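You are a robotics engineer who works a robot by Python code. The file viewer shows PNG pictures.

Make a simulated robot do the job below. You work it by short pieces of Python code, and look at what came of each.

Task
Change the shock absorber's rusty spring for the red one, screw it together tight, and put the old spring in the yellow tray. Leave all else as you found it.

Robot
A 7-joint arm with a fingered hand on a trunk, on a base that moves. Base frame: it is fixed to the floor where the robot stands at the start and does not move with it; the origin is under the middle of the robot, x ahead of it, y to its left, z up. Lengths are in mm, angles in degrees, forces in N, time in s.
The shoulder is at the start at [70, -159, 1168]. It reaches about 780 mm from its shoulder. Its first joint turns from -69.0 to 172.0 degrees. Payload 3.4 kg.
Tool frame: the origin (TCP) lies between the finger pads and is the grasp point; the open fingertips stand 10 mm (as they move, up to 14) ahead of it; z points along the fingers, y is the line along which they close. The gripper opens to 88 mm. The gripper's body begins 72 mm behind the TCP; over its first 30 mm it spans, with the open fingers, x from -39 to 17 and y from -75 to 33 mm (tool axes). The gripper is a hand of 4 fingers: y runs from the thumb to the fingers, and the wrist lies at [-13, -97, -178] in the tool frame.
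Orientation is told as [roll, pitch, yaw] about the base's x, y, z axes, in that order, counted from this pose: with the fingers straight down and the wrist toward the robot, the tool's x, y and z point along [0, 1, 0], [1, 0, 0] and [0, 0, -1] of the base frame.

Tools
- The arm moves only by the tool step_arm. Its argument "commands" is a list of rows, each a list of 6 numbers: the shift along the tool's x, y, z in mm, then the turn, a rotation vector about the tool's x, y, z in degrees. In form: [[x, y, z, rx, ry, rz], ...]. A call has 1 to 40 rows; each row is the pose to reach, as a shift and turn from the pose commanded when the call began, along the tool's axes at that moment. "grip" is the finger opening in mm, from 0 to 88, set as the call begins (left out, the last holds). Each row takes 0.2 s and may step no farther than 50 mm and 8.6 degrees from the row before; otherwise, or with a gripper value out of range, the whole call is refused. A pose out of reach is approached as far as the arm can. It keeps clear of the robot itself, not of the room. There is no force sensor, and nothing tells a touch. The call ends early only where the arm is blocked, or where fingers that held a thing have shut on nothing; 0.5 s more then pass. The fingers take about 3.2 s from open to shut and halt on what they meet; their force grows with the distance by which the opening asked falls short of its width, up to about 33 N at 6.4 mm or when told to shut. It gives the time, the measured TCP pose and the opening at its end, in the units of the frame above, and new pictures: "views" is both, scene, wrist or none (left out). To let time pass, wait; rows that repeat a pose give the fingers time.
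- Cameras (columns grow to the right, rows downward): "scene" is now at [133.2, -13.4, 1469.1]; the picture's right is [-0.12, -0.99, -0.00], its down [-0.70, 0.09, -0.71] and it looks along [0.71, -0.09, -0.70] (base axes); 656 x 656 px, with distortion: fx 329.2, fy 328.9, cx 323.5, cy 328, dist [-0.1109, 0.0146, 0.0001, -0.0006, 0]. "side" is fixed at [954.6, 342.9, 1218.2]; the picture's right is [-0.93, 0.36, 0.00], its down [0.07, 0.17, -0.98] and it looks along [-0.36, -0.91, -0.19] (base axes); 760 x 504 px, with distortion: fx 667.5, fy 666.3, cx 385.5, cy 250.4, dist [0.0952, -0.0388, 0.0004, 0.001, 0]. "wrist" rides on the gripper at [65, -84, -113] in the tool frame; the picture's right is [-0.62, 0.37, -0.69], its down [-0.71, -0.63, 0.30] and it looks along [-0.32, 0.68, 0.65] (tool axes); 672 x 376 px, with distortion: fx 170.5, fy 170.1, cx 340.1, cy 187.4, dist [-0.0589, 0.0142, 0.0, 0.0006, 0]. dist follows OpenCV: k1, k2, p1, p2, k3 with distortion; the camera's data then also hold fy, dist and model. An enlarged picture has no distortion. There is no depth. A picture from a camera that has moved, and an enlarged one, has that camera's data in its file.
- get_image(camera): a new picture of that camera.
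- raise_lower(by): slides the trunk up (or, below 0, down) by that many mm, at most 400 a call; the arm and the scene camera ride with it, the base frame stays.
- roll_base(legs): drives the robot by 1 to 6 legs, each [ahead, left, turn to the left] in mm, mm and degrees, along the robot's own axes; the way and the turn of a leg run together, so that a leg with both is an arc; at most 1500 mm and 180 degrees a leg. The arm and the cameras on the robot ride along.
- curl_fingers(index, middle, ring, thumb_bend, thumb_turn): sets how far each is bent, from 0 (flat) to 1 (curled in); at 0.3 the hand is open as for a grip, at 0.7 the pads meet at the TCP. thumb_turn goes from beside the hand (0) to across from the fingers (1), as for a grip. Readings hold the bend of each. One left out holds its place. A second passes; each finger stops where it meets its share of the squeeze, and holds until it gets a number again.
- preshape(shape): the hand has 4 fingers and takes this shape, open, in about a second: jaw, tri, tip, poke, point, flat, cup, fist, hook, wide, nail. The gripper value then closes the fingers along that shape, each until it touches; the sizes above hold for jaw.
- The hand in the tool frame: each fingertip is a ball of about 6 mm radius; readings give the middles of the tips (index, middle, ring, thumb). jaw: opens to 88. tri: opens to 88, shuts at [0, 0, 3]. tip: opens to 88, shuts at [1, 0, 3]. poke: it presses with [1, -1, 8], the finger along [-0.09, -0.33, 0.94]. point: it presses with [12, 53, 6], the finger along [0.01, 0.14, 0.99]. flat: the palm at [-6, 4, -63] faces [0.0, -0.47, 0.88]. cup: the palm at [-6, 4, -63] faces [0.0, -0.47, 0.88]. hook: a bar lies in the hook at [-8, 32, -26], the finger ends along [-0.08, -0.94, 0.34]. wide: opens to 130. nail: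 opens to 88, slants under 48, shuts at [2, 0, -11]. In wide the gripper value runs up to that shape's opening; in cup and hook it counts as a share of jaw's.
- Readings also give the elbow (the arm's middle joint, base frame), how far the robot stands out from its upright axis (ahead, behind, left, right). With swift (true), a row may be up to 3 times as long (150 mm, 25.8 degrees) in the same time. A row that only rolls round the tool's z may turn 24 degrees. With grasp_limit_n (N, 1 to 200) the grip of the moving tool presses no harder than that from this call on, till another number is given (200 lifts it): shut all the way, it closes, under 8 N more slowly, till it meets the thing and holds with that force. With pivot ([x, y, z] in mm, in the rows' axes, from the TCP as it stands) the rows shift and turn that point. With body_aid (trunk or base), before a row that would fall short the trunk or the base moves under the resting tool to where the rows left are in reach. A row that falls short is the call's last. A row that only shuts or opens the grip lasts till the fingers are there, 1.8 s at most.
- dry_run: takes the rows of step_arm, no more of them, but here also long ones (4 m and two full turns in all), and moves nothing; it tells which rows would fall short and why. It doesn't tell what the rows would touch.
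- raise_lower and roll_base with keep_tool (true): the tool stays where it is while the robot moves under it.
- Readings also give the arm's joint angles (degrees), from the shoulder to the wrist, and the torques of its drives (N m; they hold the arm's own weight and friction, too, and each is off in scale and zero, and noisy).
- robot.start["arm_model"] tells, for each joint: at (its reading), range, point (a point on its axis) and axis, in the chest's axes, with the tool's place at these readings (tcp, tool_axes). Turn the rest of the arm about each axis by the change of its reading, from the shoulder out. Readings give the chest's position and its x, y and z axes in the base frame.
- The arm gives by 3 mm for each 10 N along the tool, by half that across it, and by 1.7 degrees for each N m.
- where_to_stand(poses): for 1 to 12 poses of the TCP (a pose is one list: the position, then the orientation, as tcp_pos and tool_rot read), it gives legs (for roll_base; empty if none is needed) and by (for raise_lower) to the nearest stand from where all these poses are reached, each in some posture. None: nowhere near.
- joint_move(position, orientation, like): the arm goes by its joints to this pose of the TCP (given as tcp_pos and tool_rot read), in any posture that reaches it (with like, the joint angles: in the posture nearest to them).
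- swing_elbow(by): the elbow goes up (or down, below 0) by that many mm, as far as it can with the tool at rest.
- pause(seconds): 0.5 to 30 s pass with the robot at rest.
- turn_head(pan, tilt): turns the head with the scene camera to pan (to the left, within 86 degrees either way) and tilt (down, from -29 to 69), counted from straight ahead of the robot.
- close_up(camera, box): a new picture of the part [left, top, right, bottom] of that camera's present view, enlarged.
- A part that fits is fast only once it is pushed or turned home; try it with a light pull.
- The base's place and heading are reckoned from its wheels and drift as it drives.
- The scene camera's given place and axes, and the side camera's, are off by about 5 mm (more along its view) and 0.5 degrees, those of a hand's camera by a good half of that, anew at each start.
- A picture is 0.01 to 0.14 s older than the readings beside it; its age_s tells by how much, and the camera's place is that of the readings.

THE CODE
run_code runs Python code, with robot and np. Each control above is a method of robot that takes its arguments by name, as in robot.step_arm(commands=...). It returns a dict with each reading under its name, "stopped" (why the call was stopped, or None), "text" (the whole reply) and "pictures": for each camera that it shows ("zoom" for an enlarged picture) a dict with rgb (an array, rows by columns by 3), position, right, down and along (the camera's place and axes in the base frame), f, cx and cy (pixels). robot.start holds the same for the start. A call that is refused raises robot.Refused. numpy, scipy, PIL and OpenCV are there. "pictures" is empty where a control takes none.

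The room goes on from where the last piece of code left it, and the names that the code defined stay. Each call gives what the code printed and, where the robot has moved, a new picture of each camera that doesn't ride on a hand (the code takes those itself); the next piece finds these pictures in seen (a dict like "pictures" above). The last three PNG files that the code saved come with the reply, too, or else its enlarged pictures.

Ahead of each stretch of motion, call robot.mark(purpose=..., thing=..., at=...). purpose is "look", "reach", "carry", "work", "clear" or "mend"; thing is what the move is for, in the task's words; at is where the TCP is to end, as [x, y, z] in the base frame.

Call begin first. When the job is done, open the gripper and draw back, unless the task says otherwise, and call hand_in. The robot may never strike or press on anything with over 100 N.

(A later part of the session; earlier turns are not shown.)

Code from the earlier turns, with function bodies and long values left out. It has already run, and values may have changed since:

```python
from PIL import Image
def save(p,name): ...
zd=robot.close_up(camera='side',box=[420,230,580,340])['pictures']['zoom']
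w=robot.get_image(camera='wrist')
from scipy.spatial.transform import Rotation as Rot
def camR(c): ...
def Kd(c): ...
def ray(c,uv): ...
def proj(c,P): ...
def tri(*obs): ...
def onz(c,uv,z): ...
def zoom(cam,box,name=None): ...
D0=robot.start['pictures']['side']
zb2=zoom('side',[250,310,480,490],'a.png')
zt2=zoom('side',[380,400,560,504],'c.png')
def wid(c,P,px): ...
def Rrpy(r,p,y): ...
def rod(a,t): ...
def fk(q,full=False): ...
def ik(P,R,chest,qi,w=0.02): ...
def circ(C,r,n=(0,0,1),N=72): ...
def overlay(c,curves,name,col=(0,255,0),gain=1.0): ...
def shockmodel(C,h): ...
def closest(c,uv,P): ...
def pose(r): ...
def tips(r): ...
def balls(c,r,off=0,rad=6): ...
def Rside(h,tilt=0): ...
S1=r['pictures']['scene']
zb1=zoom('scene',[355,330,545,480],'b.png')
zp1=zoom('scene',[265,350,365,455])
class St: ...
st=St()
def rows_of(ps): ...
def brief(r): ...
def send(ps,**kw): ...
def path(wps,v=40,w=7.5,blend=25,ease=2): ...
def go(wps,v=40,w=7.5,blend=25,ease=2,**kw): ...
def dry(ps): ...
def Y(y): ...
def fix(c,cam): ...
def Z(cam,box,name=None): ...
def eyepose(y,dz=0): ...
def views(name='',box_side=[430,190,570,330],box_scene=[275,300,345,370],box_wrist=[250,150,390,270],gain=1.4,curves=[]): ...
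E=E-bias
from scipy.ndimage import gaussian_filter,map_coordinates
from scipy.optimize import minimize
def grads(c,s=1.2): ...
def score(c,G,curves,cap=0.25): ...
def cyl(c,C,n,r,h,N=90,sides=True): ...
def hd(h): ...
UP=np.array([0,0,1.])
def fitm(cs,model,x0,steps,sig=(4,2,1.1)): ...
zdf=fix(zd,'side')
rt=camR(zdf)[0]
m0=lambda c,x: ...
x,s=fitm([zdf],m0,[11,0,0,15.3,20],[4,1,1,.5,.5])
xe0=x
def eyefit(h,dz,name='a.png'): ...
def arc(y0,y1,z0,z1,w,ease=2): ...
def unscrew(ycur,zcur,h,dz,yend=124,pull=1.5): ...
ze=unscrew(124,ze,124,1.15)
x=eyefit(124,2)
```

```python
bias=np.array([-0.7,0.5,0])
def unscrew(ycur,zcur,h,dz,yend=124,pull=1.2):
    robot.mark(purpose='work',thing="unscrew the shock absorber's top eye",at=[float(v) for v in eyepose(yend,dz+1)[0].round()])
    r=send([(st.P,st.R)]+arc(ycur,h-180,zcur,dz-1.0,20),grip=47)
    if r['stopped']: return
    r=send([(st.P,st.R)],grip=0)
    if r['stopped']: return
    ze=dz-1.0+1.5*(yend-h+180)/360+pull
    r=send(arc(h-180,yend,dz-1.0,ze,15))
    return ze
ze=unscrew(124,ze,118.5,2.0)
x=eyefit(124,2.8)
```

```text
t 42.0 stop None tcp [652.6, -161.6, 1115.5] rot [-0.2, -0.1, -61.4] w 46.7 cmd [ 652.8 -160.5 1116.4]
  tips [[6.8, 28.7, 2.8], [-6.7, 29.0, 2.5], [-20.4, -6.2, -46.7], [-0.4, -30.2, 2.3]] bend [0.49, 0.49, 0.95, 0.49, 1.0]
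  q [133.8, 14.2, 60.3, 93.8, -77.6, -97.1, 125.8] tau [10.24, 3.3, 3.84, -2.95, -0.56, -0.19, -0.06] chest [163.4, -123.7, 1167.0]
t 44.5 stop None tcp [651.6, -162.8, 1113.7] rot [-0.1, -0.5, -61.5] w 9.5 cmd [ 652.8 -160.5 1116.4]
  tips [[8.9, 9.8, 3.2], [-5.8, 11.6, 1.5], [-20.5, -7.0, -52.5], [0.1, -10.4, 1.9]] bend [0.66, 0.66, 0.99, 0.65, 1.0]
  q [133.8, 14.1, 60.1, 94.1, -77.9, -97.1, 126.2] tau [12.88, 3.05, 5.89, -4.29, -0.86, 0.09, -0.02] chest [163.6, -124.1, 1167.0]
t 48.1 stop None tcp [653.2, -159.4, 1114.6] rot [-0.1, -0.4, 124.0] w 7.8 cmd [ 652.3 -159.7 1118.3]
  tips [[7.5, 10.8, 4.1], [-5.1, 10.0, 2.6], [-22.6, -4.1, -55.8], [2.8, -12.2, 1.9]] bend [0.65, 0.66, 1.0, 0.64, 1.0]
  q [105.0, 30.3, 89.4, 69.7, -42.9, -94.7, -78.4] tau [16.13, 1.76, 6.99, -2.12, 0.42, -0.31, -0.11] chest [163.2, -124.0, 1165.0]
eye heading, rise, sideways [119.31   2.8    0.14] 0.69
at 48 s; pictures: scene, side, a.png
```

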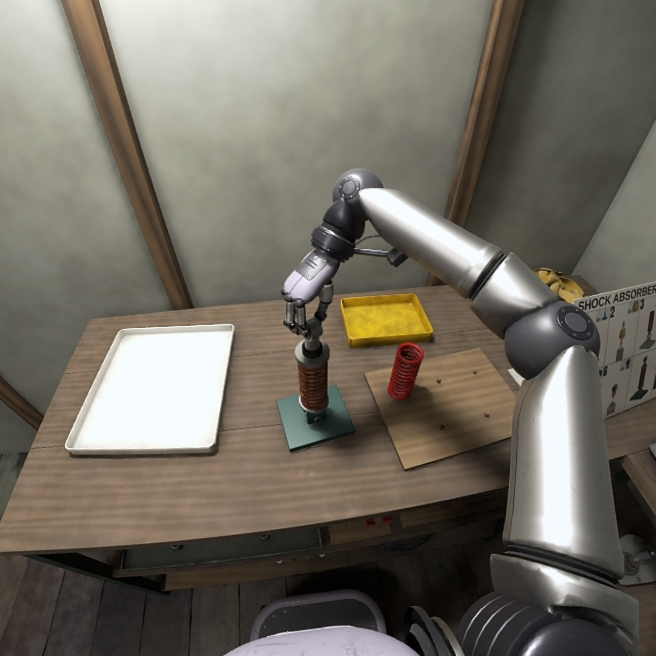

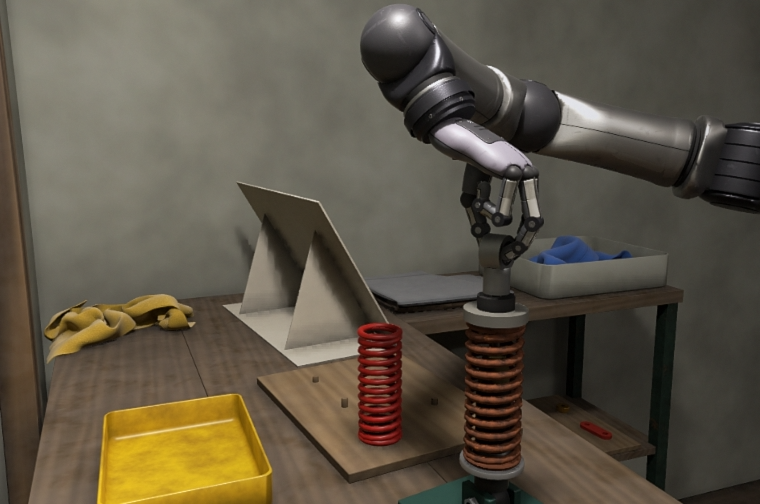

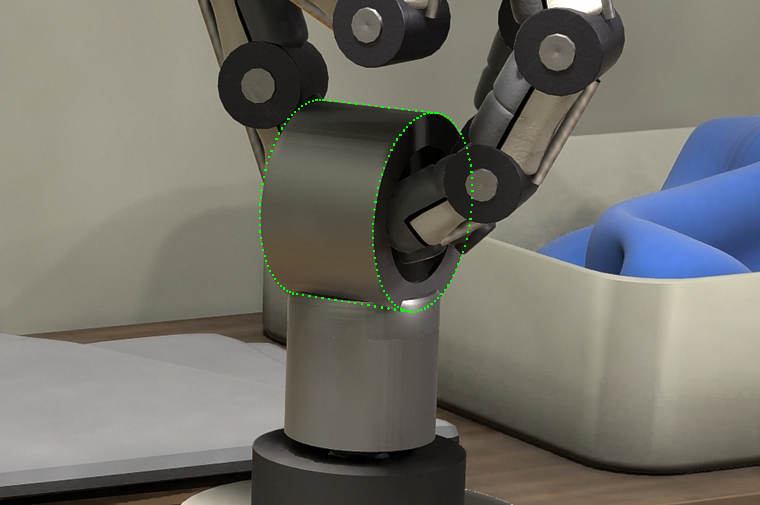

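```python
total=647.3
for k in range(2):
    h0=x[0]
    ze=unscrew(124,ze,x[0],x[1])
    if ze is None: break
    xp=x;x=eyefit(122,x[1]+0.8);total+=180+x[0]-h0
    print('TOTAL',total,'expected',total/240)
    if abs(x[1]-total/240-0.05)>0.35 or abs(x[2]-0.1)>0.35: break
```

```text
t 52.4 stop None tcp [653.7, -162.1, 1115.7] rot [-0.1, -0.1, -60.5] w 46.6 cmd [ 652.8 -160.5 1117.2]
  tips [[8.0, 29.3, 3.0], [-7.7, 29.6, 3.7], [-21.1, -5.9, -46.5], [0.2, -31.3, 2.2]] bend [0.49, 0.48, 0.95, 0.5, 1.0]
  q [135.0, 14.1, 59.2, 94.2, -77.0, -95.8, 125.0] tau [10.07, 3.26, 3.93, -3.52, -0.44, -0.13, -0.11] chest [162.7, -123.6, 1167.0]
t 54.7 stop None tcp [652.7, -162.3, 1115.5] rot [-0.1, -0.6, -60.5] w 6.6 cmd [ 652.8 -160.5 1117.2]
  tips [[8.3, 9.4, 4.6], [-7.0, 11.1, 3.4], [-20.7, -6.4, -51.5], [-0.6, -12.0, 1.7]] bend [0.65, 0.66, 0.99, 0.64, 1.0]
  q [135.0, 13.9, 59.0, 94.4, -77.3, -95.8, 125.1] tau [11.64, 2.22, 5.5, -3.58, -0.2, 0.04, -0.13] chest [164.0, -124.2, 1167.2]
t 58.3 stop None tcp [651.5, -160.2, 1117.2] rot [0.1, -0.8, 124.1] w 6.3 cmd [ 652.3 -159.7 1119.1]
  tips [[7.5, 9.9, 3.5], [-6.7, 10.2, 3.2], [-20.7, -3.7, -54.8], [1.3, -12.9, 1.6]] bend [0.65, 0.67, 1.0, 0.64, 1.0]
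  q [105.0, 30.2, 89.3, 69.6, -42.5, -94.9, -78.4] tau [16.68, 2.13, 8.03, -2.64, 0.36, 0.11, -0.19] chest [163.8, -123.7, 1167.2]
eye heading, rise, sideways [120.57   3.46   0.14] 0.67
TOTAL 828.5642813811501 expected 3.4523511724214586
t 62.6 stop None tcp [651.4, -160.4, 1118.2] rot [-0.2, -0.1, -59.3] w 46.8 cmd [ 652.9 -160.5 1117.8]
  tips [[6.8, 29.8, 2.7], [-6.8, 30.1, 2.9], [-20.0, -6.8, -47.0], [0.4, -31.3, 1.9]] bend [0.48, 0.49, 0.95, 0.5, 1.0]
  q [135.8, 13.8, 58.4, 94.5, -76.6, -94.6, 123.8] tau [10.03, 2.26, 4.11, -4.23, -0.48, -0.32, -0.09] chest [163.4, -123.6, 1167.2]
t 66.0 stop None tcp [653.6, -162.6, 1117.6] rot [-0.4, -0.4, -59.2] w 11.1 cmd [ 652.9 -160.5 1117.8]
  tips [[7.5, 12.1, 2.6], [-10.6, 10.9, 2.5], [-20.4, -5.9, -54.0], [1.4, -10.5, 1.6]] bend [0.65, 0.67, 1.0, 0.64, 1.0]
  q [135.9, 13.6, 58.2, 94.8, -76.7, -94.7, 124.0] tau [14.65, 3.18, 6.55, -5.79, -1.14, -0.29, -0.1] chest [164.4, -124.4, 1167.8]
t 69.6 stop None tcp [651.5, -161.8, 1118.3] rot [-0.2, -0.3, 123.7] w 10.5 cmd [ 652.3 -159.7 1119.8]
  tips [[7.5, 12.1, 2.6], [-9.7, 11.7, 2.8], [-21.3, -2.1, -55.9], [-0.8, -10.6, 2.2]] bend [0.65, 0.65, 1.0, 0.64, 1.0]
  q [105.5, 30.3, 88.8, 69.8, -42.7, -94.5, -78.5] tau [17.5, 0.68, 8.81, -2.72, 0.68, 1.04, -0.34] chest [163.6, -124.2, 1169.2]
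eye heading, rise, sideways [121.6    4.31  -0.9 ] 0.68
TOTAL 1009.5931061085251 expected 4.206637942118855
at 70 s; pictures: scene, side, a.png
```

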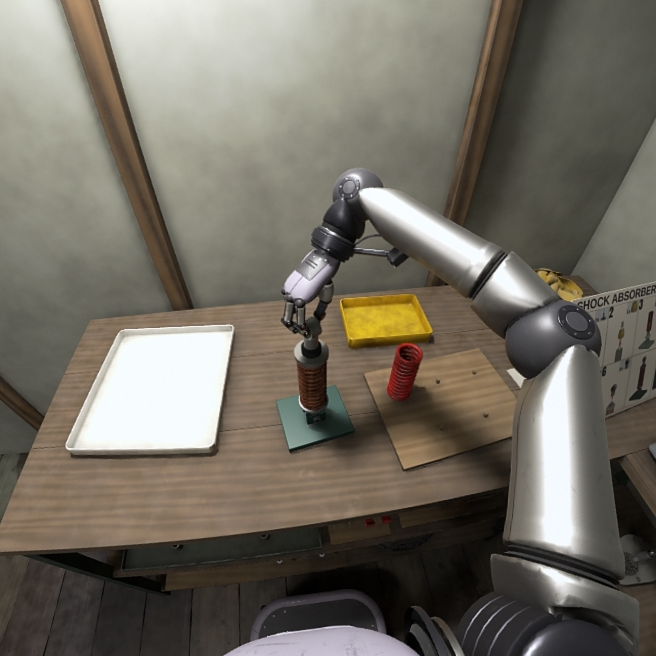

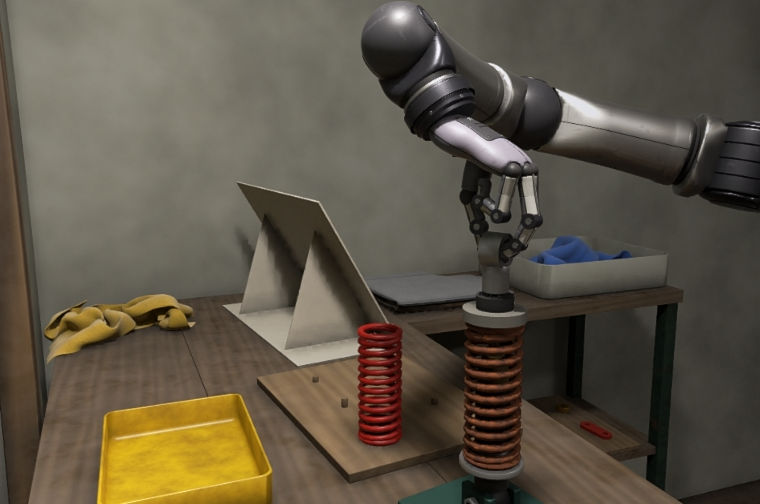

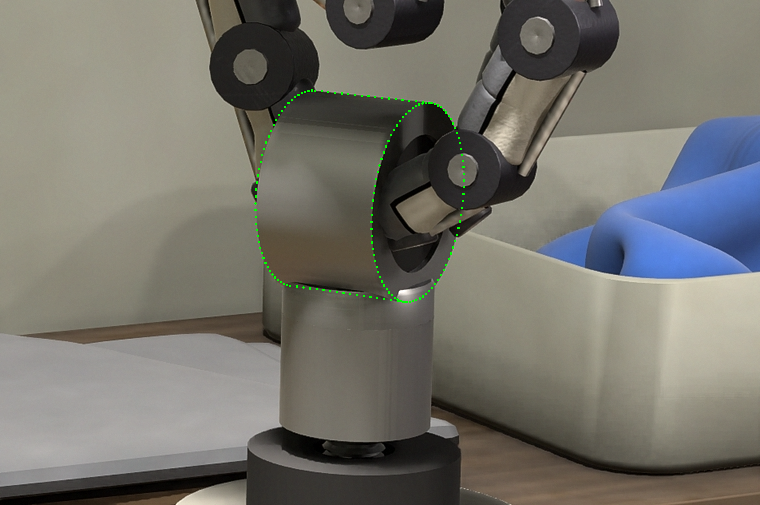

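```python
zt3=zoom('side',[380,400,560,504])
def blend(a,b,name,gain=1.5):
    A=np.asarray(a['rgb'],float).mean(2);B=np.asarray(b['rgb'],float).mean(2)
    Image.fromarray(np.clip(np.dstack([A,B,B])*gain,0,255).astype(np.uint8)).save(name)
blend(zt2,zt3,'a.png',2)
zd2=zoom('side',[420,230,580,340]);blend(zd,zd2,'b.png')
zp2=zoom('scene',[265,350,365,455]);blend(zp1,zp2,'c.png',2)
```

```text
at 70 s; pictures: a.png, b.png, c.png
```

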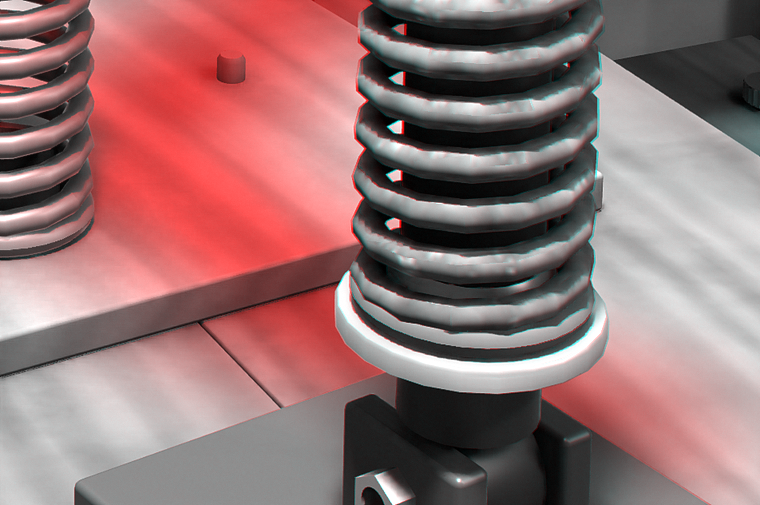

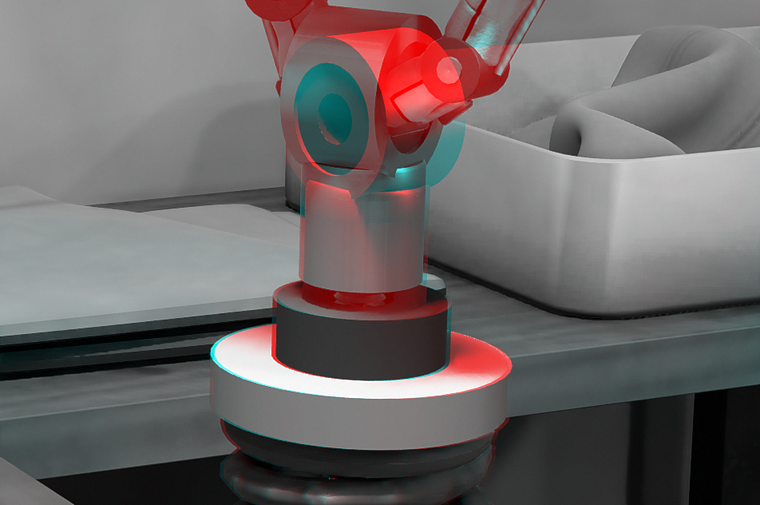

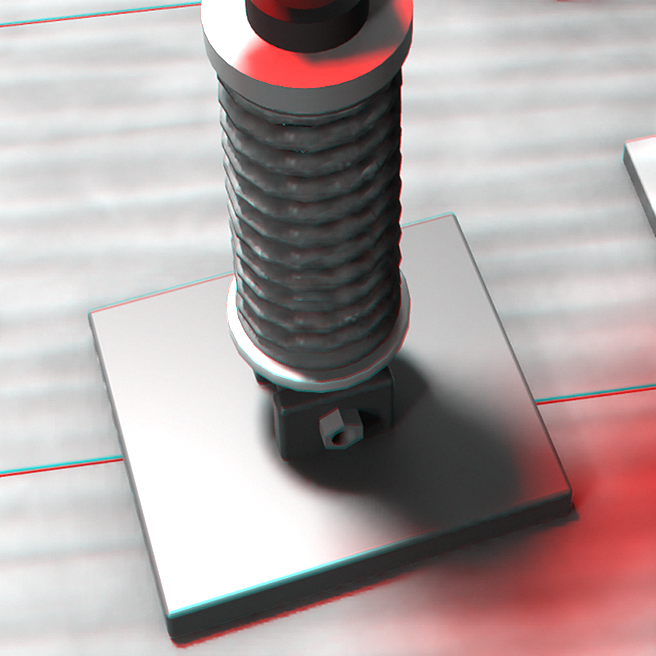

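```python
bias=np.array([-0.3,0.2,0])
def stroke():
    global x,ze,total
    h0=x[0]
    ze=unscrew(124,ze,x[0],x[1])
    x=eyefit(122,x[1]+0.8);total+=180+x[0]-h0
    print('TOTAL',total,'expected',total/240)
stroke()
```

```text
t 74.4 stop None tcp [652.3, -160.2, 1117.7] rot [-0.2, 0.0, -58.3] w 47.4 cmd [ 652.5 -160.2 1118.7]
  tips [[7.4, 29.3, 2.9], [-8.6, 28.8, 3.1], [-20.1, -6.5, -46.5], [0.1, -29.8, 3.2]] bend [0.49, 0.49, 0.95, 0.48, 1.0]
  q [137.6, 13.0, 56.4, 94.9, -75.1, -92.3, 122.6] tau [9.67, 3.28, 3.71, -3.42, -0.57, -0.14, -0.06] chest [163.0, -122.9, 1167.9]
t 76.7 stop None tcp [653.4, -162.1, 1115.7] rot [-0.2, -0.5, -58.3] w 10.3 cmd [ 652.5 -160.2 1118.7]
  tips [[9.8, 10.8, 3.0], [-8.7, 11.7, 1.9], [-21.2, -5.6, -51.0], [-1.1, -10.5, 2.4]] bend [0.65, 0.65, 0.99, 0.65, 1.0]
  q [137.6, 12.9, 56.2, 95.2, -75.3, -92.3, 122.9] tau [12.8, 2.65, 5.33, -4.36, -0.82, 0.24, -0.03] chest [164.6, -124.0, 1167.8]
t 80.4 stop None tcp [652.7, -160.7, 1117.8] rot [-0.1, -0.5, 124.2] w 9.3 cmd [ 651.9 -159.4 1120.6]
  tips [[7.0, 11.3, 3.3], [-4.0, 12.1, 3.1], [-22.4, -4.3, -55.3], [-1.3, -11.5, 1.4]] bend [0.67, 0.64, 1.0, 0.64, 1.0]
  q [106.1, 30.2, 87.7, 69.7, -41.6, -94.4, -79.1] tau [16.67, 0.21, 8.45, -2.6, 0.85, 0.61, -0.27] chest [163.8, -125.8, 1166.5]
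eye heading, rise, sideways [126.26   4.84   0.06] 0.68
TOTAL 1194.2514540989232 expected 4.97604772541218
at 80 s; pictures: scene, side, a.png
```

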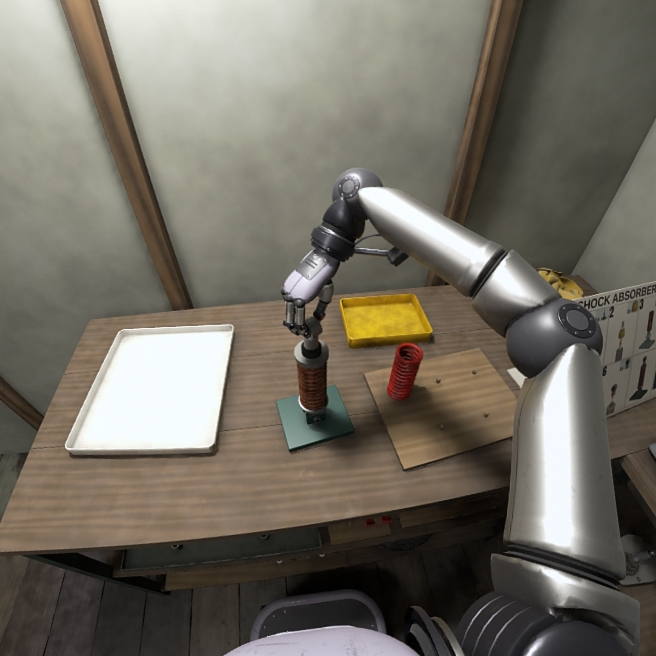

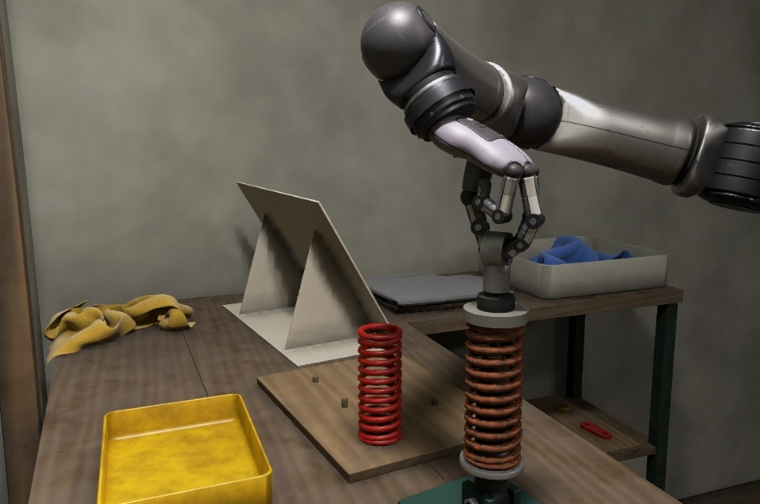

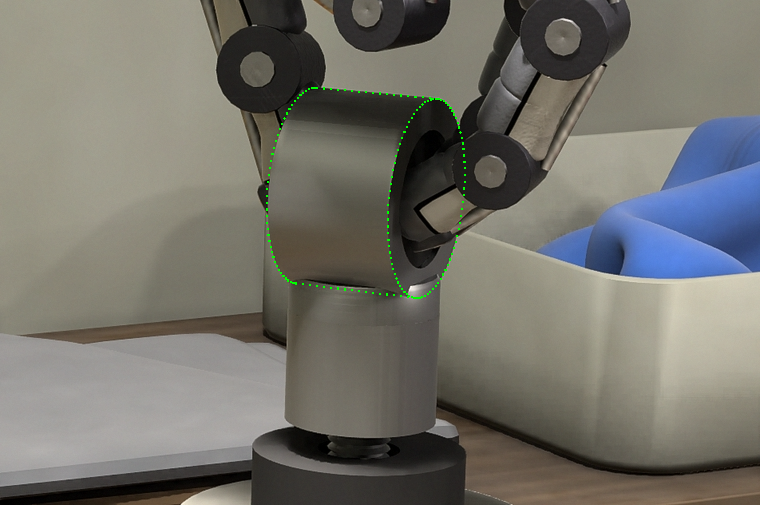

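```python
for k in range(3):
    stroke()
    if abs(x[1]-total/240)>0.35 or abs(x[2]-0.1)>0.35: break
```

```text
t 84.5 stop None tcp [652.5, -160.1, 1120.1] rot [0.0, -0.2, -53.7] w 46.2 cmd [ 652.5 -160.2 1119.2]
  tips [[8.0, 29.9, 4.2], [-6.6, 29.1, 2.7], [-21.2, -6.3, -46.9], [-0.8, -31.3, 2.3]] bend [0.49, 0.49, 0.95, 0.5, 1.0]
  q [139.5, 13.9, 55.4, 97.1, -75.8, -89.2, 119.2] tau [9.43, 2.42, 3.27, -4.0, -0.43, -0.31, -0.17] chest [163.4, -124.0, 1166.8]
t 87.2 stop None tcp [654.3, -162.6, 1118.1] rot [-0.2, -0.6, -53.5] w 10.8 cmd [ 652.5 -160.2 1119.2]
  tips [[7.2, 10.1, 4.4], [-13.3, 12.1, 2.2], [-21.5, -4.1, -52.0], [-0.7, -11.2, 2.5]] bend [0.65, 0.65, 0.99, 0.64, 1.0]
  q [139.4, 13.8, 55.3, 97.3, -76.1, -89.0, 119.4] tau [11.35, 2.67, 5.07, -3.99, -0.28, -0.01, -0.11] chest [164.6, -124.9, 1166.8]
t 91.0 stop None tcp [653.2, -159.5, 1117.5] rot [0.2, -0.5, 124.0] w 9.2 cmd [ 651.9 -159.4 1121.1]
  tips [[7.1, 10.7, 3.6], [-6.9, 10.6, 1.9], [-21.4, -3.9, -54.4], [1.2, -11.5, 1.9]] bend [0.64, 0.67, 1.0, 0.63, 1.0]
  q [106.3, 30.1, 87.6, 69.6, -41.5, -94.5, -78.7] tau [16.37, 1.76, 7.44, -1.24, 0.77, -0.16, -0.01] chest [164.8, -123.7, 1167.1]
eye heading, rise, sideways [118.51   5.69   0.06] 0.68
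TOTAL 1366.5070864762615 expected 5.693779526984423
t 95.2 stop None tcp [654.1, -161.0, 1120.1] rot [-0.1, 0.1, -61.7] w 46.1 cmd [ 652.4 -160.2 1120. ]
  tips [[7.8, 28.8, 2.6], [-7.3, 29.0, 2.8], [-20.2, -6.2, -46.2], [-0.2, -30.6, 1.8]] bend [0.49, 0.49, 0.95, 0.5, 1.0]
  q [139.0, 11.0, 54.3, 93.3, -72.1, -92.2, 124.0] tau [10.13, 2.59, 3.54, -3.78, -0.45, -0.32, -0.09] chest [163.2, -122.8, 1166.8]
t 97.7 stop None tcp [652.3, -161.9, 1117.3] rot [-0.2, -0.5, -61.5] w 10.3 cmd [ 652.4 -160.2 1120. ]
  tips [[7.6, 10.7, 3.6], [-7.7, 10.8, 2.3], [-21.5, -6.7, -50.9], [1.0, -11.5, 1.9]] bend [0.65, 0.67, 0.99, 0.64, 1.0]
  q [139.0, 10.8, 54.0, 93.7, -72.3, -92.1, 124.4] tau [13.1, 3.08, 5.33, -4.83, -0.8, 0.17, -0.03] chest [163.7, -123.7, 1167.6]
t 101.4 stop None tcp [652.5, -159.5, 1121.3] rot [-0.5, -0.4, 123.9] w 10.8 cmd [ 651.9 -159.4 1122. ]
  tips [[6.0, 12.0, 3.0], [-9.9, 12.3, 2.2], [-20.6, -2.7, -54.7], [-0.1, -10.1, 1.1]] bend [0.65, 0.66, 1.0, 0.63, 1.0]
  q [107.2, 30.2, 86.9, 69.5, -40.8, -94.1, -79.1] tau [13.49, 1.54, 5.83, -2.29, -0.14, 0.06, -0.25] chest [163.0, -123.5, 1167.6]
eye heading, rise, sideways [121.39   9.84  -0.11] 0.53
TOTAL 1549.3859673369263 expected 6.4557748639038595
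at 102 s; pictures: scene, side, a.png
```

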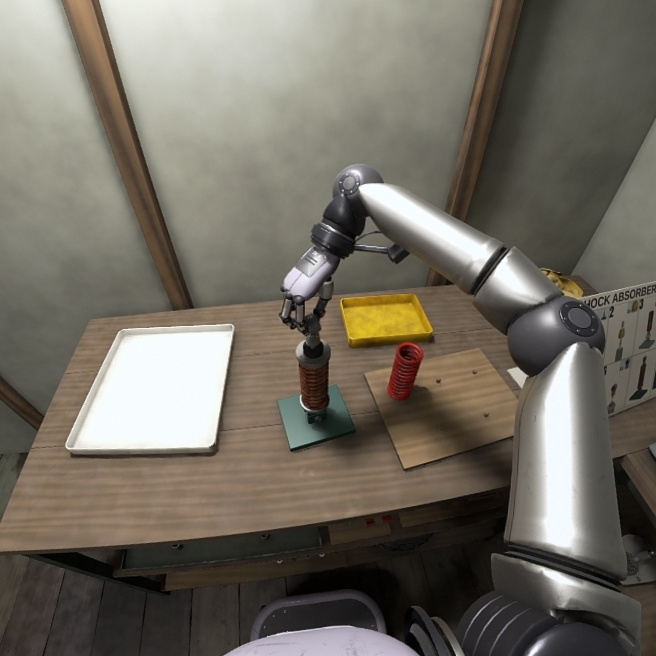

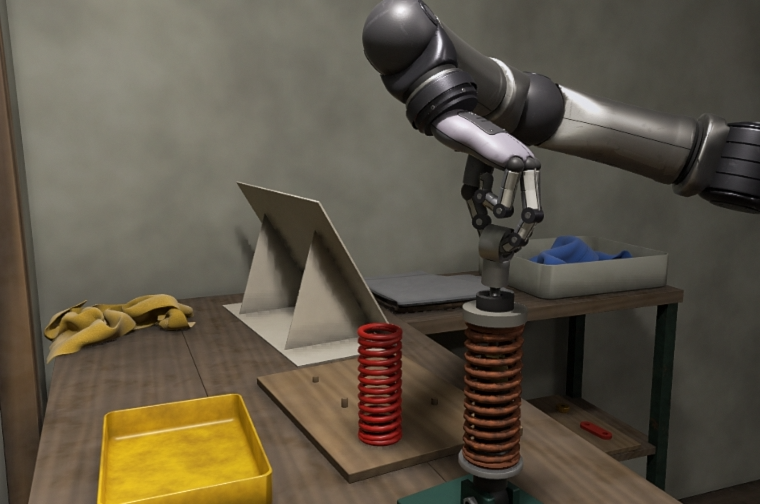

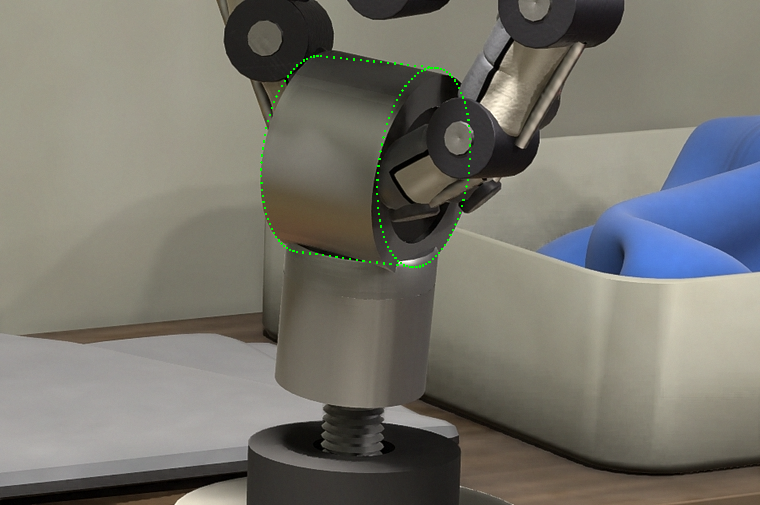

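```python
robot.mark(purpose='carry',thing="top eye, to the parts board",at=[703,-450,897])
r=go([(st.P+[0,0,24],st.R)],v=8,ease=1)
V=views(box_side=[430,180,570,320],box_scene=[275,290,345,360])
```

```text
t 103.1 stop None tcp [653.4, -160.7, 1144.8] rot [0.1, 0.0, 124.0] w 8.6 cmd [ 651.9 -159.4 1146. ]
  tips [[8.6, 8.9, 2.9], [-6.9, 12.3, 3.6], [-20.6, -2.7, -54.7], [-11.8, -7.0, -2.4]] bend [0.68, 0.65, 1.0, 0.64, 1.0]
  q [109.7, 28.2, 87.1, 65.9, -39.5, -97.4, -78.3] tau [14.15, 1.3, 5.42, -1.61, 0.39, 0.01, -0.12] chest [163.5, -125.3, 1167.1]
at 103 s; pictures: scene, side, a.png, b.png, c.png
```

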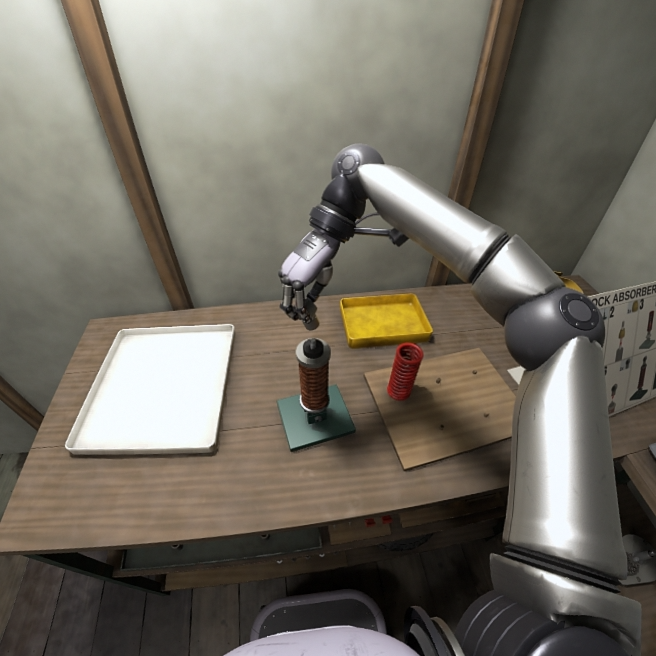

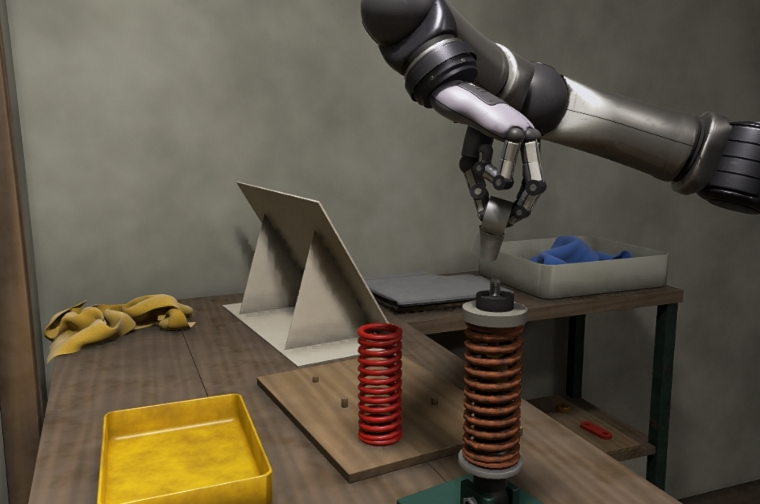

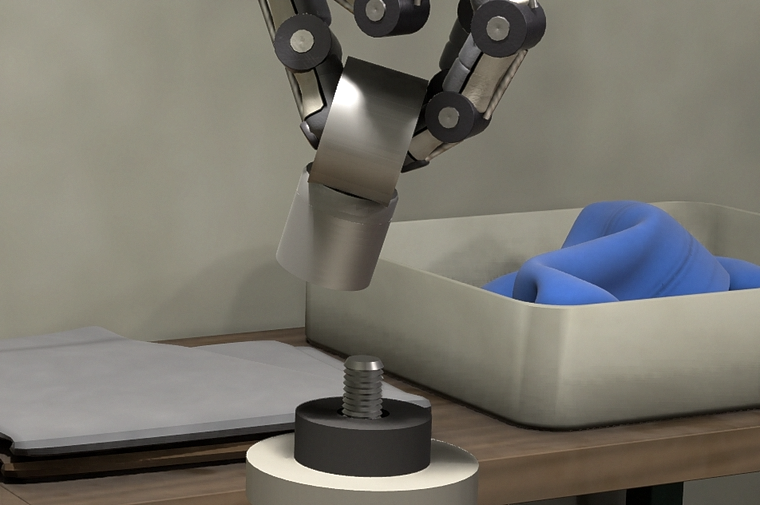

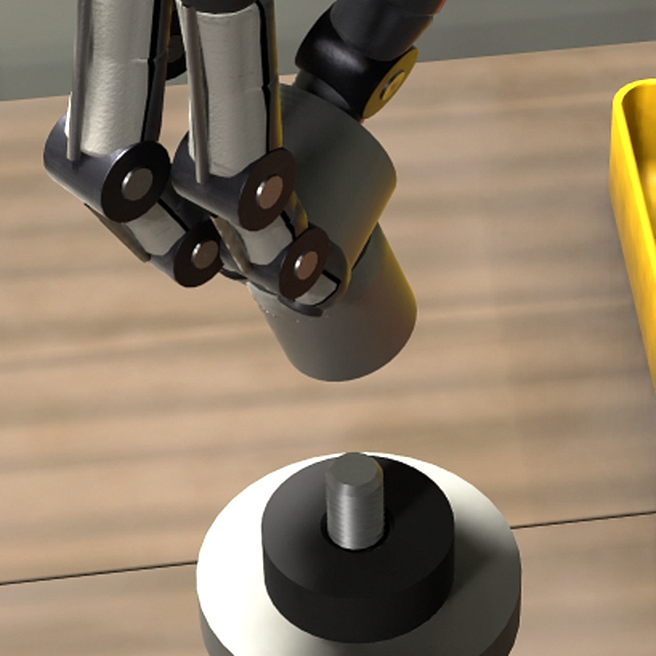

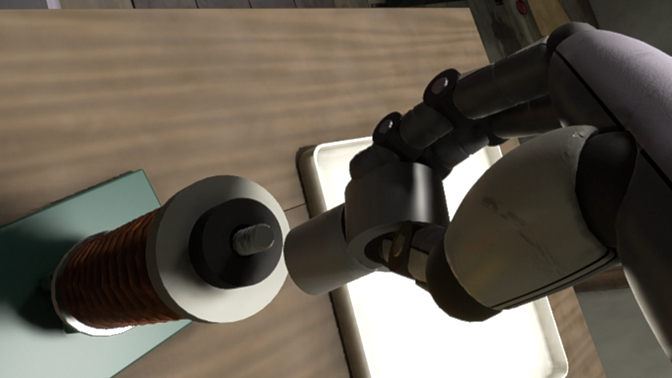

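```python
# wrist camera in the tool frame (from the start readings), so its pose can follow the commanded pose
w0=w['pictures']['wrist'];p0_,R0_=pose(robot.start)
WP=R0_.T@(w0['position']-p0_);WR=camR(w0)@R0_;print(WP,WR)
WP=np.array([65,-84,-113.]) 
def fixw(c,P=None,R=None):
    P=st.P if P is None else P;R=st.R if R is None else R
    c=dict(c);c['position']=P+R@WP;M=WR@R.T;c['right'],c['down'],c['along']=M;return c
def Z(cam,box,name=None):
    c=zoom(cam,box,name);return fixw(c) if cam=='wrist' else fix(c,cam)
def eyeR(x): return Rot.from_rotvec(np.radians([x[3],x[4],0])).as_matrix()@Rot.from_euler('z',x[5],degrees=True).as_matrix()
def eyemodel(c,x):
    R=eyeR(x);C=np.array(x[:3])
    nk=cyl(c,C-R[:,2]*25.5,R[:,2],11.85,23)
    return cyl(c,C,R[:,0],15.6,20.1)+nk[1:]
Vw=fixw(V[2]);print(V[2]['position'],Vw['position'])
c0,_=tri((V[0],(369,130)),(V[1],(305,200)));b0,_=tri((V[0],(323,270)),(V[1],(348,325)));print(c0,b0,np.linalg.norm(c0-b0))
u=(c0-b0)/np.linalg.norm(c0-b0);rv=np.degrees(np.cross(UP,u))
xe,s=fitm([V[0],V[1],Vw],eyemodel,[*c0,rv[0],rv[1],149],[1.5,1.5,1.5,4,4,5]);print(xe,s)
for c,n in zip([V[0],V[1],Vw],'abc'): overlay(c,eyemodel(c,xe),n+'.png',gain=1.5)
print('rod top',tri((V[0],(364,359)),(V[1],(353,470))))
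```

```text
[  65.85  -83.42 -113.43] [[-0.62  0.37 -0.69]
 [-0.71 -0.63  0.3 ]
 [-0.33  0.68  0.65]]
[ 646.6 -267.7 1259.9] [ 645.   -265.35 1259.01]
[ 656.84 -155.25 1147.46] [ 664.38 -161.96 1112.37] 36.5166752261962
[ 658.9  -151.74 1147.95  -16.41   -9.01  146.61] 0.5688552332688254
rod top (array([ 652.73, -161.03, 1089.32]), [0.35, 0.35])
at 103 s; pictures: a.png, b.png, c.png
```

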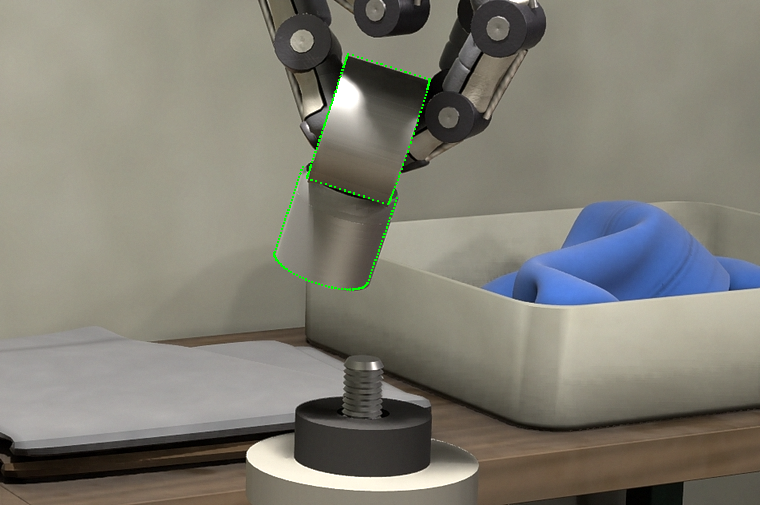

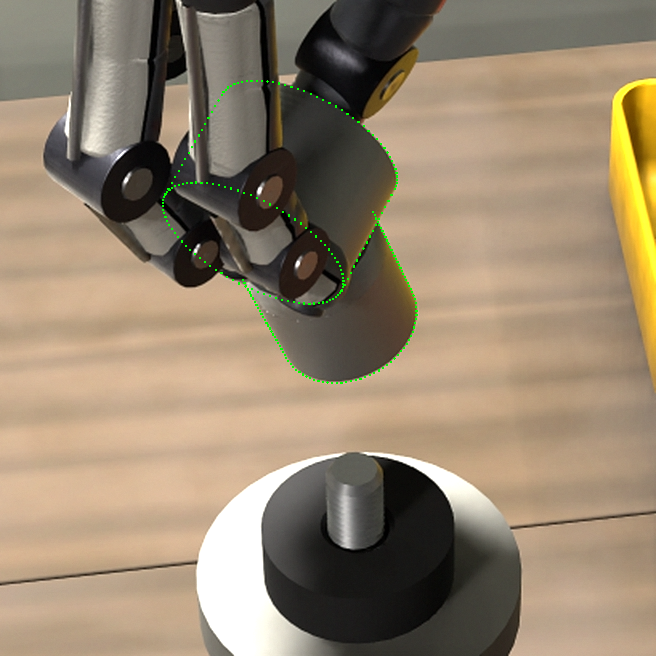

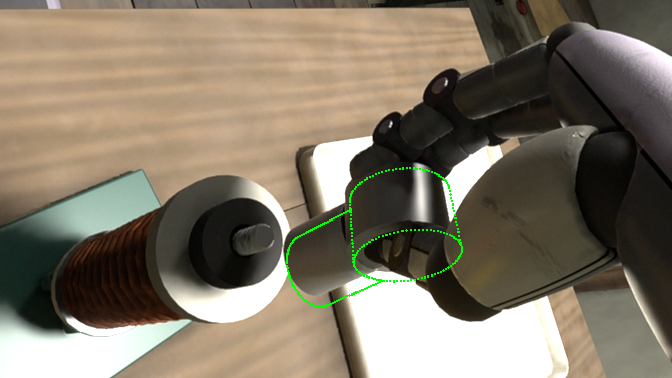

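```python
fb1,fb2=fix(zb1,'scene'),fix(zb2,'side')
pegC,e=tri((fb1,(280.5,381.5)),(fb2,(576,251)));print(pegC,e)
print('C bot',tri((fb1,(278.5,387.5)),(fb2,(575.5,266))))
pegA,e=tri((fb1,(268,228)),(fb2,(322,249)));print(pegA,e)
print('corner',tri((fb1,(27,208)),(fb2,(336,464))))
redtop,e=tri((fb1,(172,144)),(fb2,(423,58)));print(redtop,e)
def inhand(x): return st.R.T@(np.array(x[:3])-st.P), st.R.T@eyeR(x)
ep,eR=inhand(xe);print(ep,eR)
def handfor(C,h,ih):
    R=Rot.from_euler('z',h,degrees=True).as_matrix()@ih[1].T
    return np.array(C,float)-R@ih[0],R
H1=handfor(pegC+[0,0,37+50],35,(ep,eR));H2=handfor(pegC+[0,0,37+14],35,(ep,eR))
mid=handfor([595,-370,1110],55,(ep,eR))
ps=path([mid,H1],v=35,w=7.5,blend=80);dry(ps+[H2]);print(len(ps),H2)
robot.mark(purpose='carry',thing="top eye, to a peg of the parts board",at=[float(v) for v in (H2[0]-[0,0,22]).round()])
r=send(ps)
if not r['stopped']: r=go([H2],v=10,ease=1,grasp_limit_n=12)
for c in (S1,D0): print(proj(c,pegC+[0,0,25]))
def boxat(cam,P,half):
    c={'scene':fix(S1,'scene'),'side':fix(D0,'side'),'wrist':fixw(w0)}[cam];u,v=proj(c,P)[0]
    Hh,Ww=np.asarray(c['rgb']).shape[:2];u=np.clip(u,half,Ww-half);v=np.clip(v,half,Hh-half)
    return [u-half,v-half,u+half,v+half]
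def look(P,hs=(45,30,55),curves=[],gain=1.6):
    return views(box_side=boxat('side',P,hs[0]),box_scene=boxat('scene',P,hs[1]),box_wrist=boxat('wrist',P,hs[2]),curves=curves,gain=gain)
V=look(pegC+[0,0,28])
```

```text
[ 588.56 -413.88  866.29] [0.44, 0.44]
C bot (array([ 588.45, -414.53,  858.55]), [0.5, 0.5])
[ 702.16 -448.85  870.79] [0.0, 0.0]
corner (array([ 750.34, -285.02,  857.44]), [0.57, 0.57])
[ 688.92 -351.64  990.33] [0.01, 0.01]
[-10.05   2.42  -1.94] [[ 0.39  0.92 -0.03]
 [ 0.88 -0.36  0.32]
 [ 0.28 -0.15 -0.95]]
every row is in reach
fingertips at the last pose, as now bent (base frame): [[592.0, -396.0, 915.0], [598.0, -410.0, 916.0], [569.0, -429.0, 967.0], [581.0, -419.0, 915.0]]
20 (array([ 584.83, -404.48,  914.39]), array([[-0.21,  0.92,  0.32],
       [ 0.98,  0.21,  0.04],
       [-0.03,  0.32, -0.95]]))
t 108.6 stop None tcp [584.4, -406.1, 951.1] rot [-1.7, -18.3, 12.6] w 8.6 cmd [ 584.8 -404.5  950.4]
  tips [[6.6, 13.1, 3.6], [-6.9, 10.3, 4.1], [-20.6, -2.7, -54.7], [-4.7, -8.2, 0.5]] bend [0.63, 0.66, 1.0, 0.64, 1.0]
  q [106.2, 108.7, 59.2, 134.2, -132.2, -31.4, 31.8] tau [2.89, -0.5, 6.25, 0.79, -0.25, 0.61, -0.13] chest [163.7, -126.2, 1167.6]
t 110.3 stop None tcp [584.7, -406.8, 915.5] rot [-1.8, -18.5, 12.7] w 13.3 cmd [ 584.8 -404.5  914.4]
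  tips [[7.2, 11.8, 3.2], [-7.6, 10.0, 2.4], [-20.6, -2.7, -54.7], [4.0, -13.2, 1.7]] bend [0.66, 0.68, 1.0, 0.64, 0.99]
  q [108.3, 107.2, 49.6, 131.6, -143.5, -26.8, 39.1] tau [2.91, -1.61, 5.47, 1.08, -0.31, 0.59, -0.13] chest [163.6, -126.2, 1167.6]
[[445.1  420.61]]
[[434.49 375.97]]
at 110 s; pictures: scene, side, a.png, b.png, c.png
```

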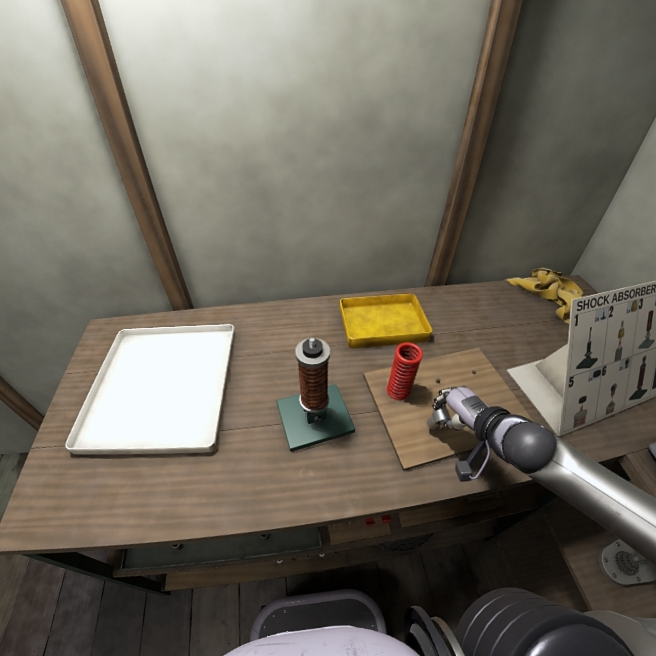

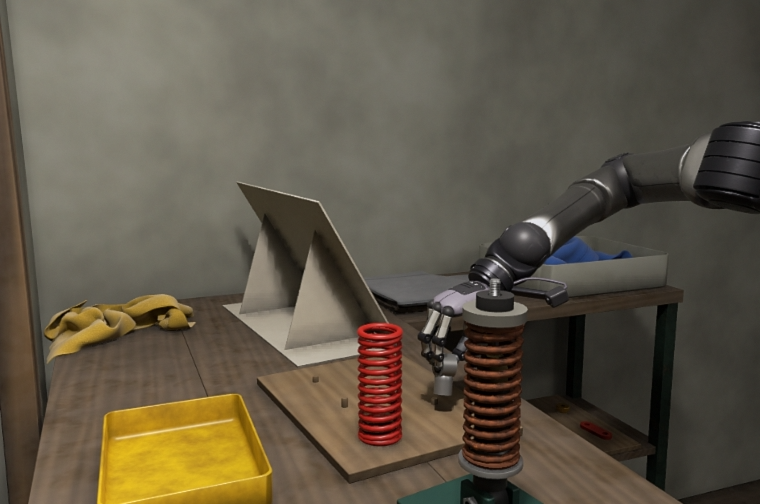

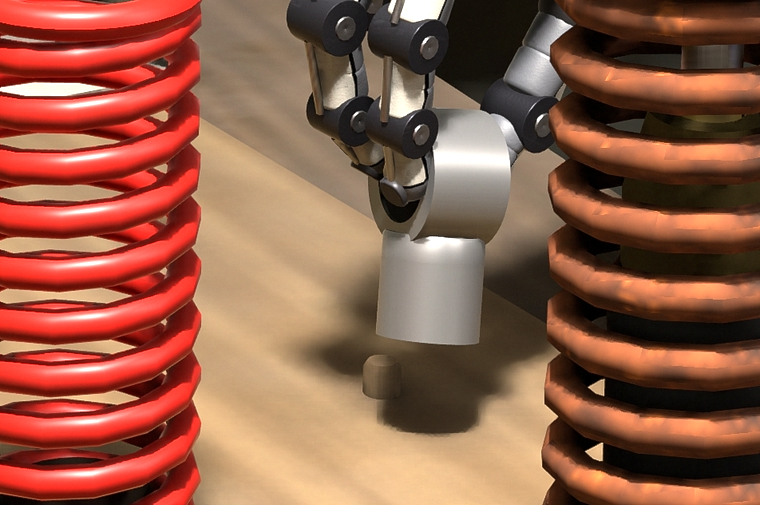

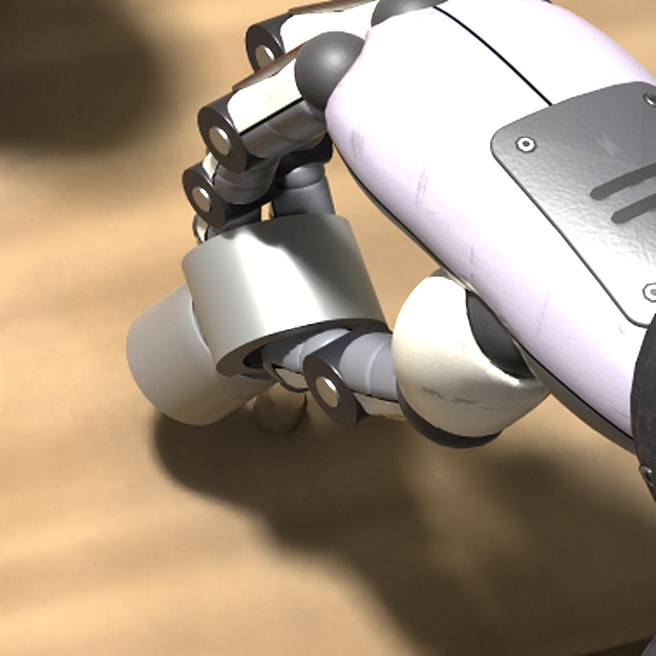

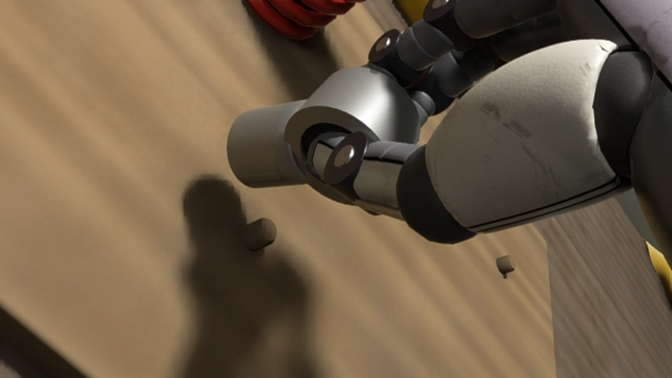

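```python
c0,_=tri((V[0],(440,175)),(V[1],(283,290)));b0,_=tri((V[0],(428,325)),(V[1],(195,365)));print(c0,b0,np.linalg.norm(c0-b0))
u=(c0-b0)/np.linalg.norm(c0-b0);rv=np.degrees(np.cross(UP,u))
xe,s=fitm(V[:2],eyemodel,[*c0,rv[0],rv[1],5],[1.5,1.5,1.5,4,4,5]);print(xe,s)
pegm=lambda c,P:cyl(c,np.array(P)-[0,0,4],UP,4.5,8,N=30)
for c,n in zip(V,'abc'): overlay(c,eyemodel(c,xe)+pegm(c,pegC),n+'.png',gain=1.5)
print('bottom',xe[:3]-37*eyeR(xe)[:,2],'peg',pegC)
```

```text
[ 583.05 -397.06  918.63] [ 588.06 -390.69  884.77] 34.81389867412575
[ 582.72 -397.28  918.3    13.25  -10.56    2.43] 0.6741515076877947
bottom [ 589.45 -388.85  882.91] peg [ 588.56 -413.88  866.29]
at 110 s; pictures: a.png, b.png, c.png
```

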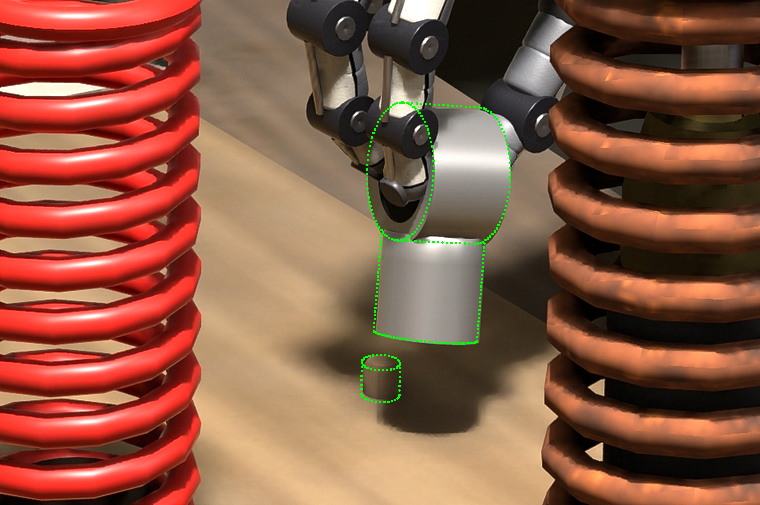

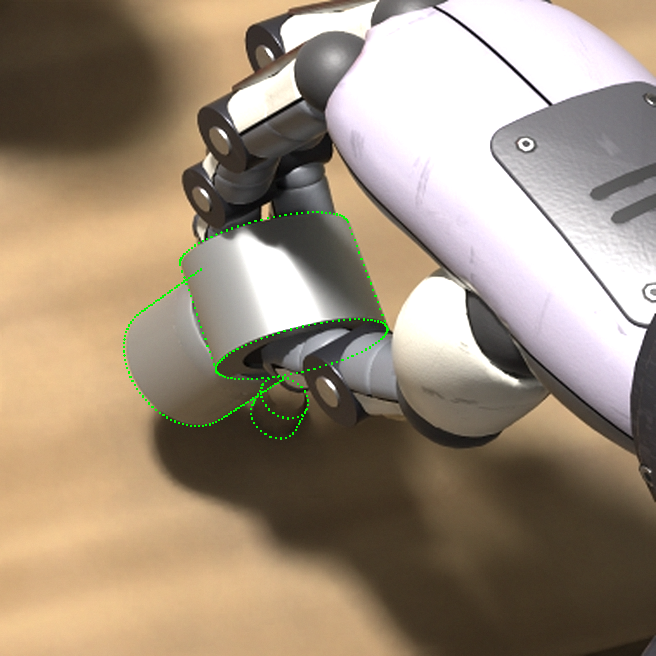

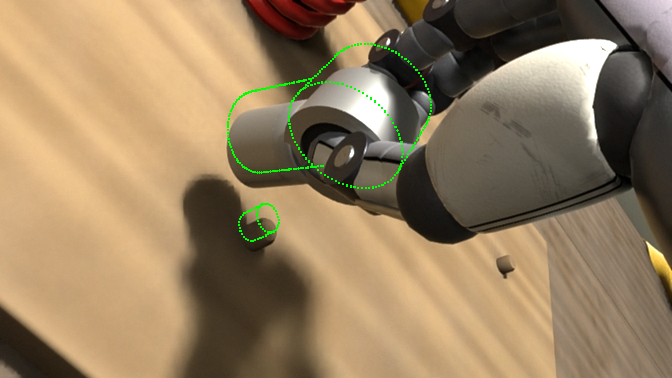

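```python
ih=inhand(xe);print(ih)
H=handfor(pegC+[0,0,37+5],3,ih)
r=go([H],v=8,w=4,ease=2)
V=look(pegC+[0,0,24])
xe,s=fitm(V[:2],eyemodel,[*(pegC+[0,0,42]),0,0,3],[1.5,1.5,1.5,4,4,5],sig=(6,4,2,1.1));print(xe,s)
for c,n in zip(V,'abc'): overlay(c,eyemodel(c,xe)+pegm(c,pegC),n+'.png',gain=1.5)
print('bottom',xe[:3]-37*eyeR(xe)[:,2],'peg',pegC)
```

```text
(array([ 7.36,  0.8 , -4.09]), array([[-0.19,  0.96, -0.21],
       [ 0.97,  0.21,  0.09],
       [ 0.13, -0.19, -0.97]]))
t 112.4 stop None tcp [591.1, -423.5, 904.9] rot [-12.6, -4.9, 15.3] w 14.1 cmd [ 590.2 -421.8  905.8]
  tips [[6.1, 9.7, 3.0], [-8.1, 12.6, 2.5], [-20.6, -2.7, -54.7], [-0.1, -13.3, 1.6]] bend [0.66, 0.66, 1.0, 0.63, 1.0]
  q [107.1, 97.3, 53.8, 129.2, -137.7, -43.5, 33.0] tau [4.76, -1.31, 6.09, 0.71, -0.51, 0.31, -0.08] chest [163.8, -126.2, 1167.6]
[ 588.46 -417.63  908.64   -0.63    2.35   13.1 ] 0.6780728071034025
bottom [ 586.94 -418.03  871.67] peg [ 588.56 -413.88  866.29]
at 112 s; pictures: scene, side, a.png, b.png, c.png
```

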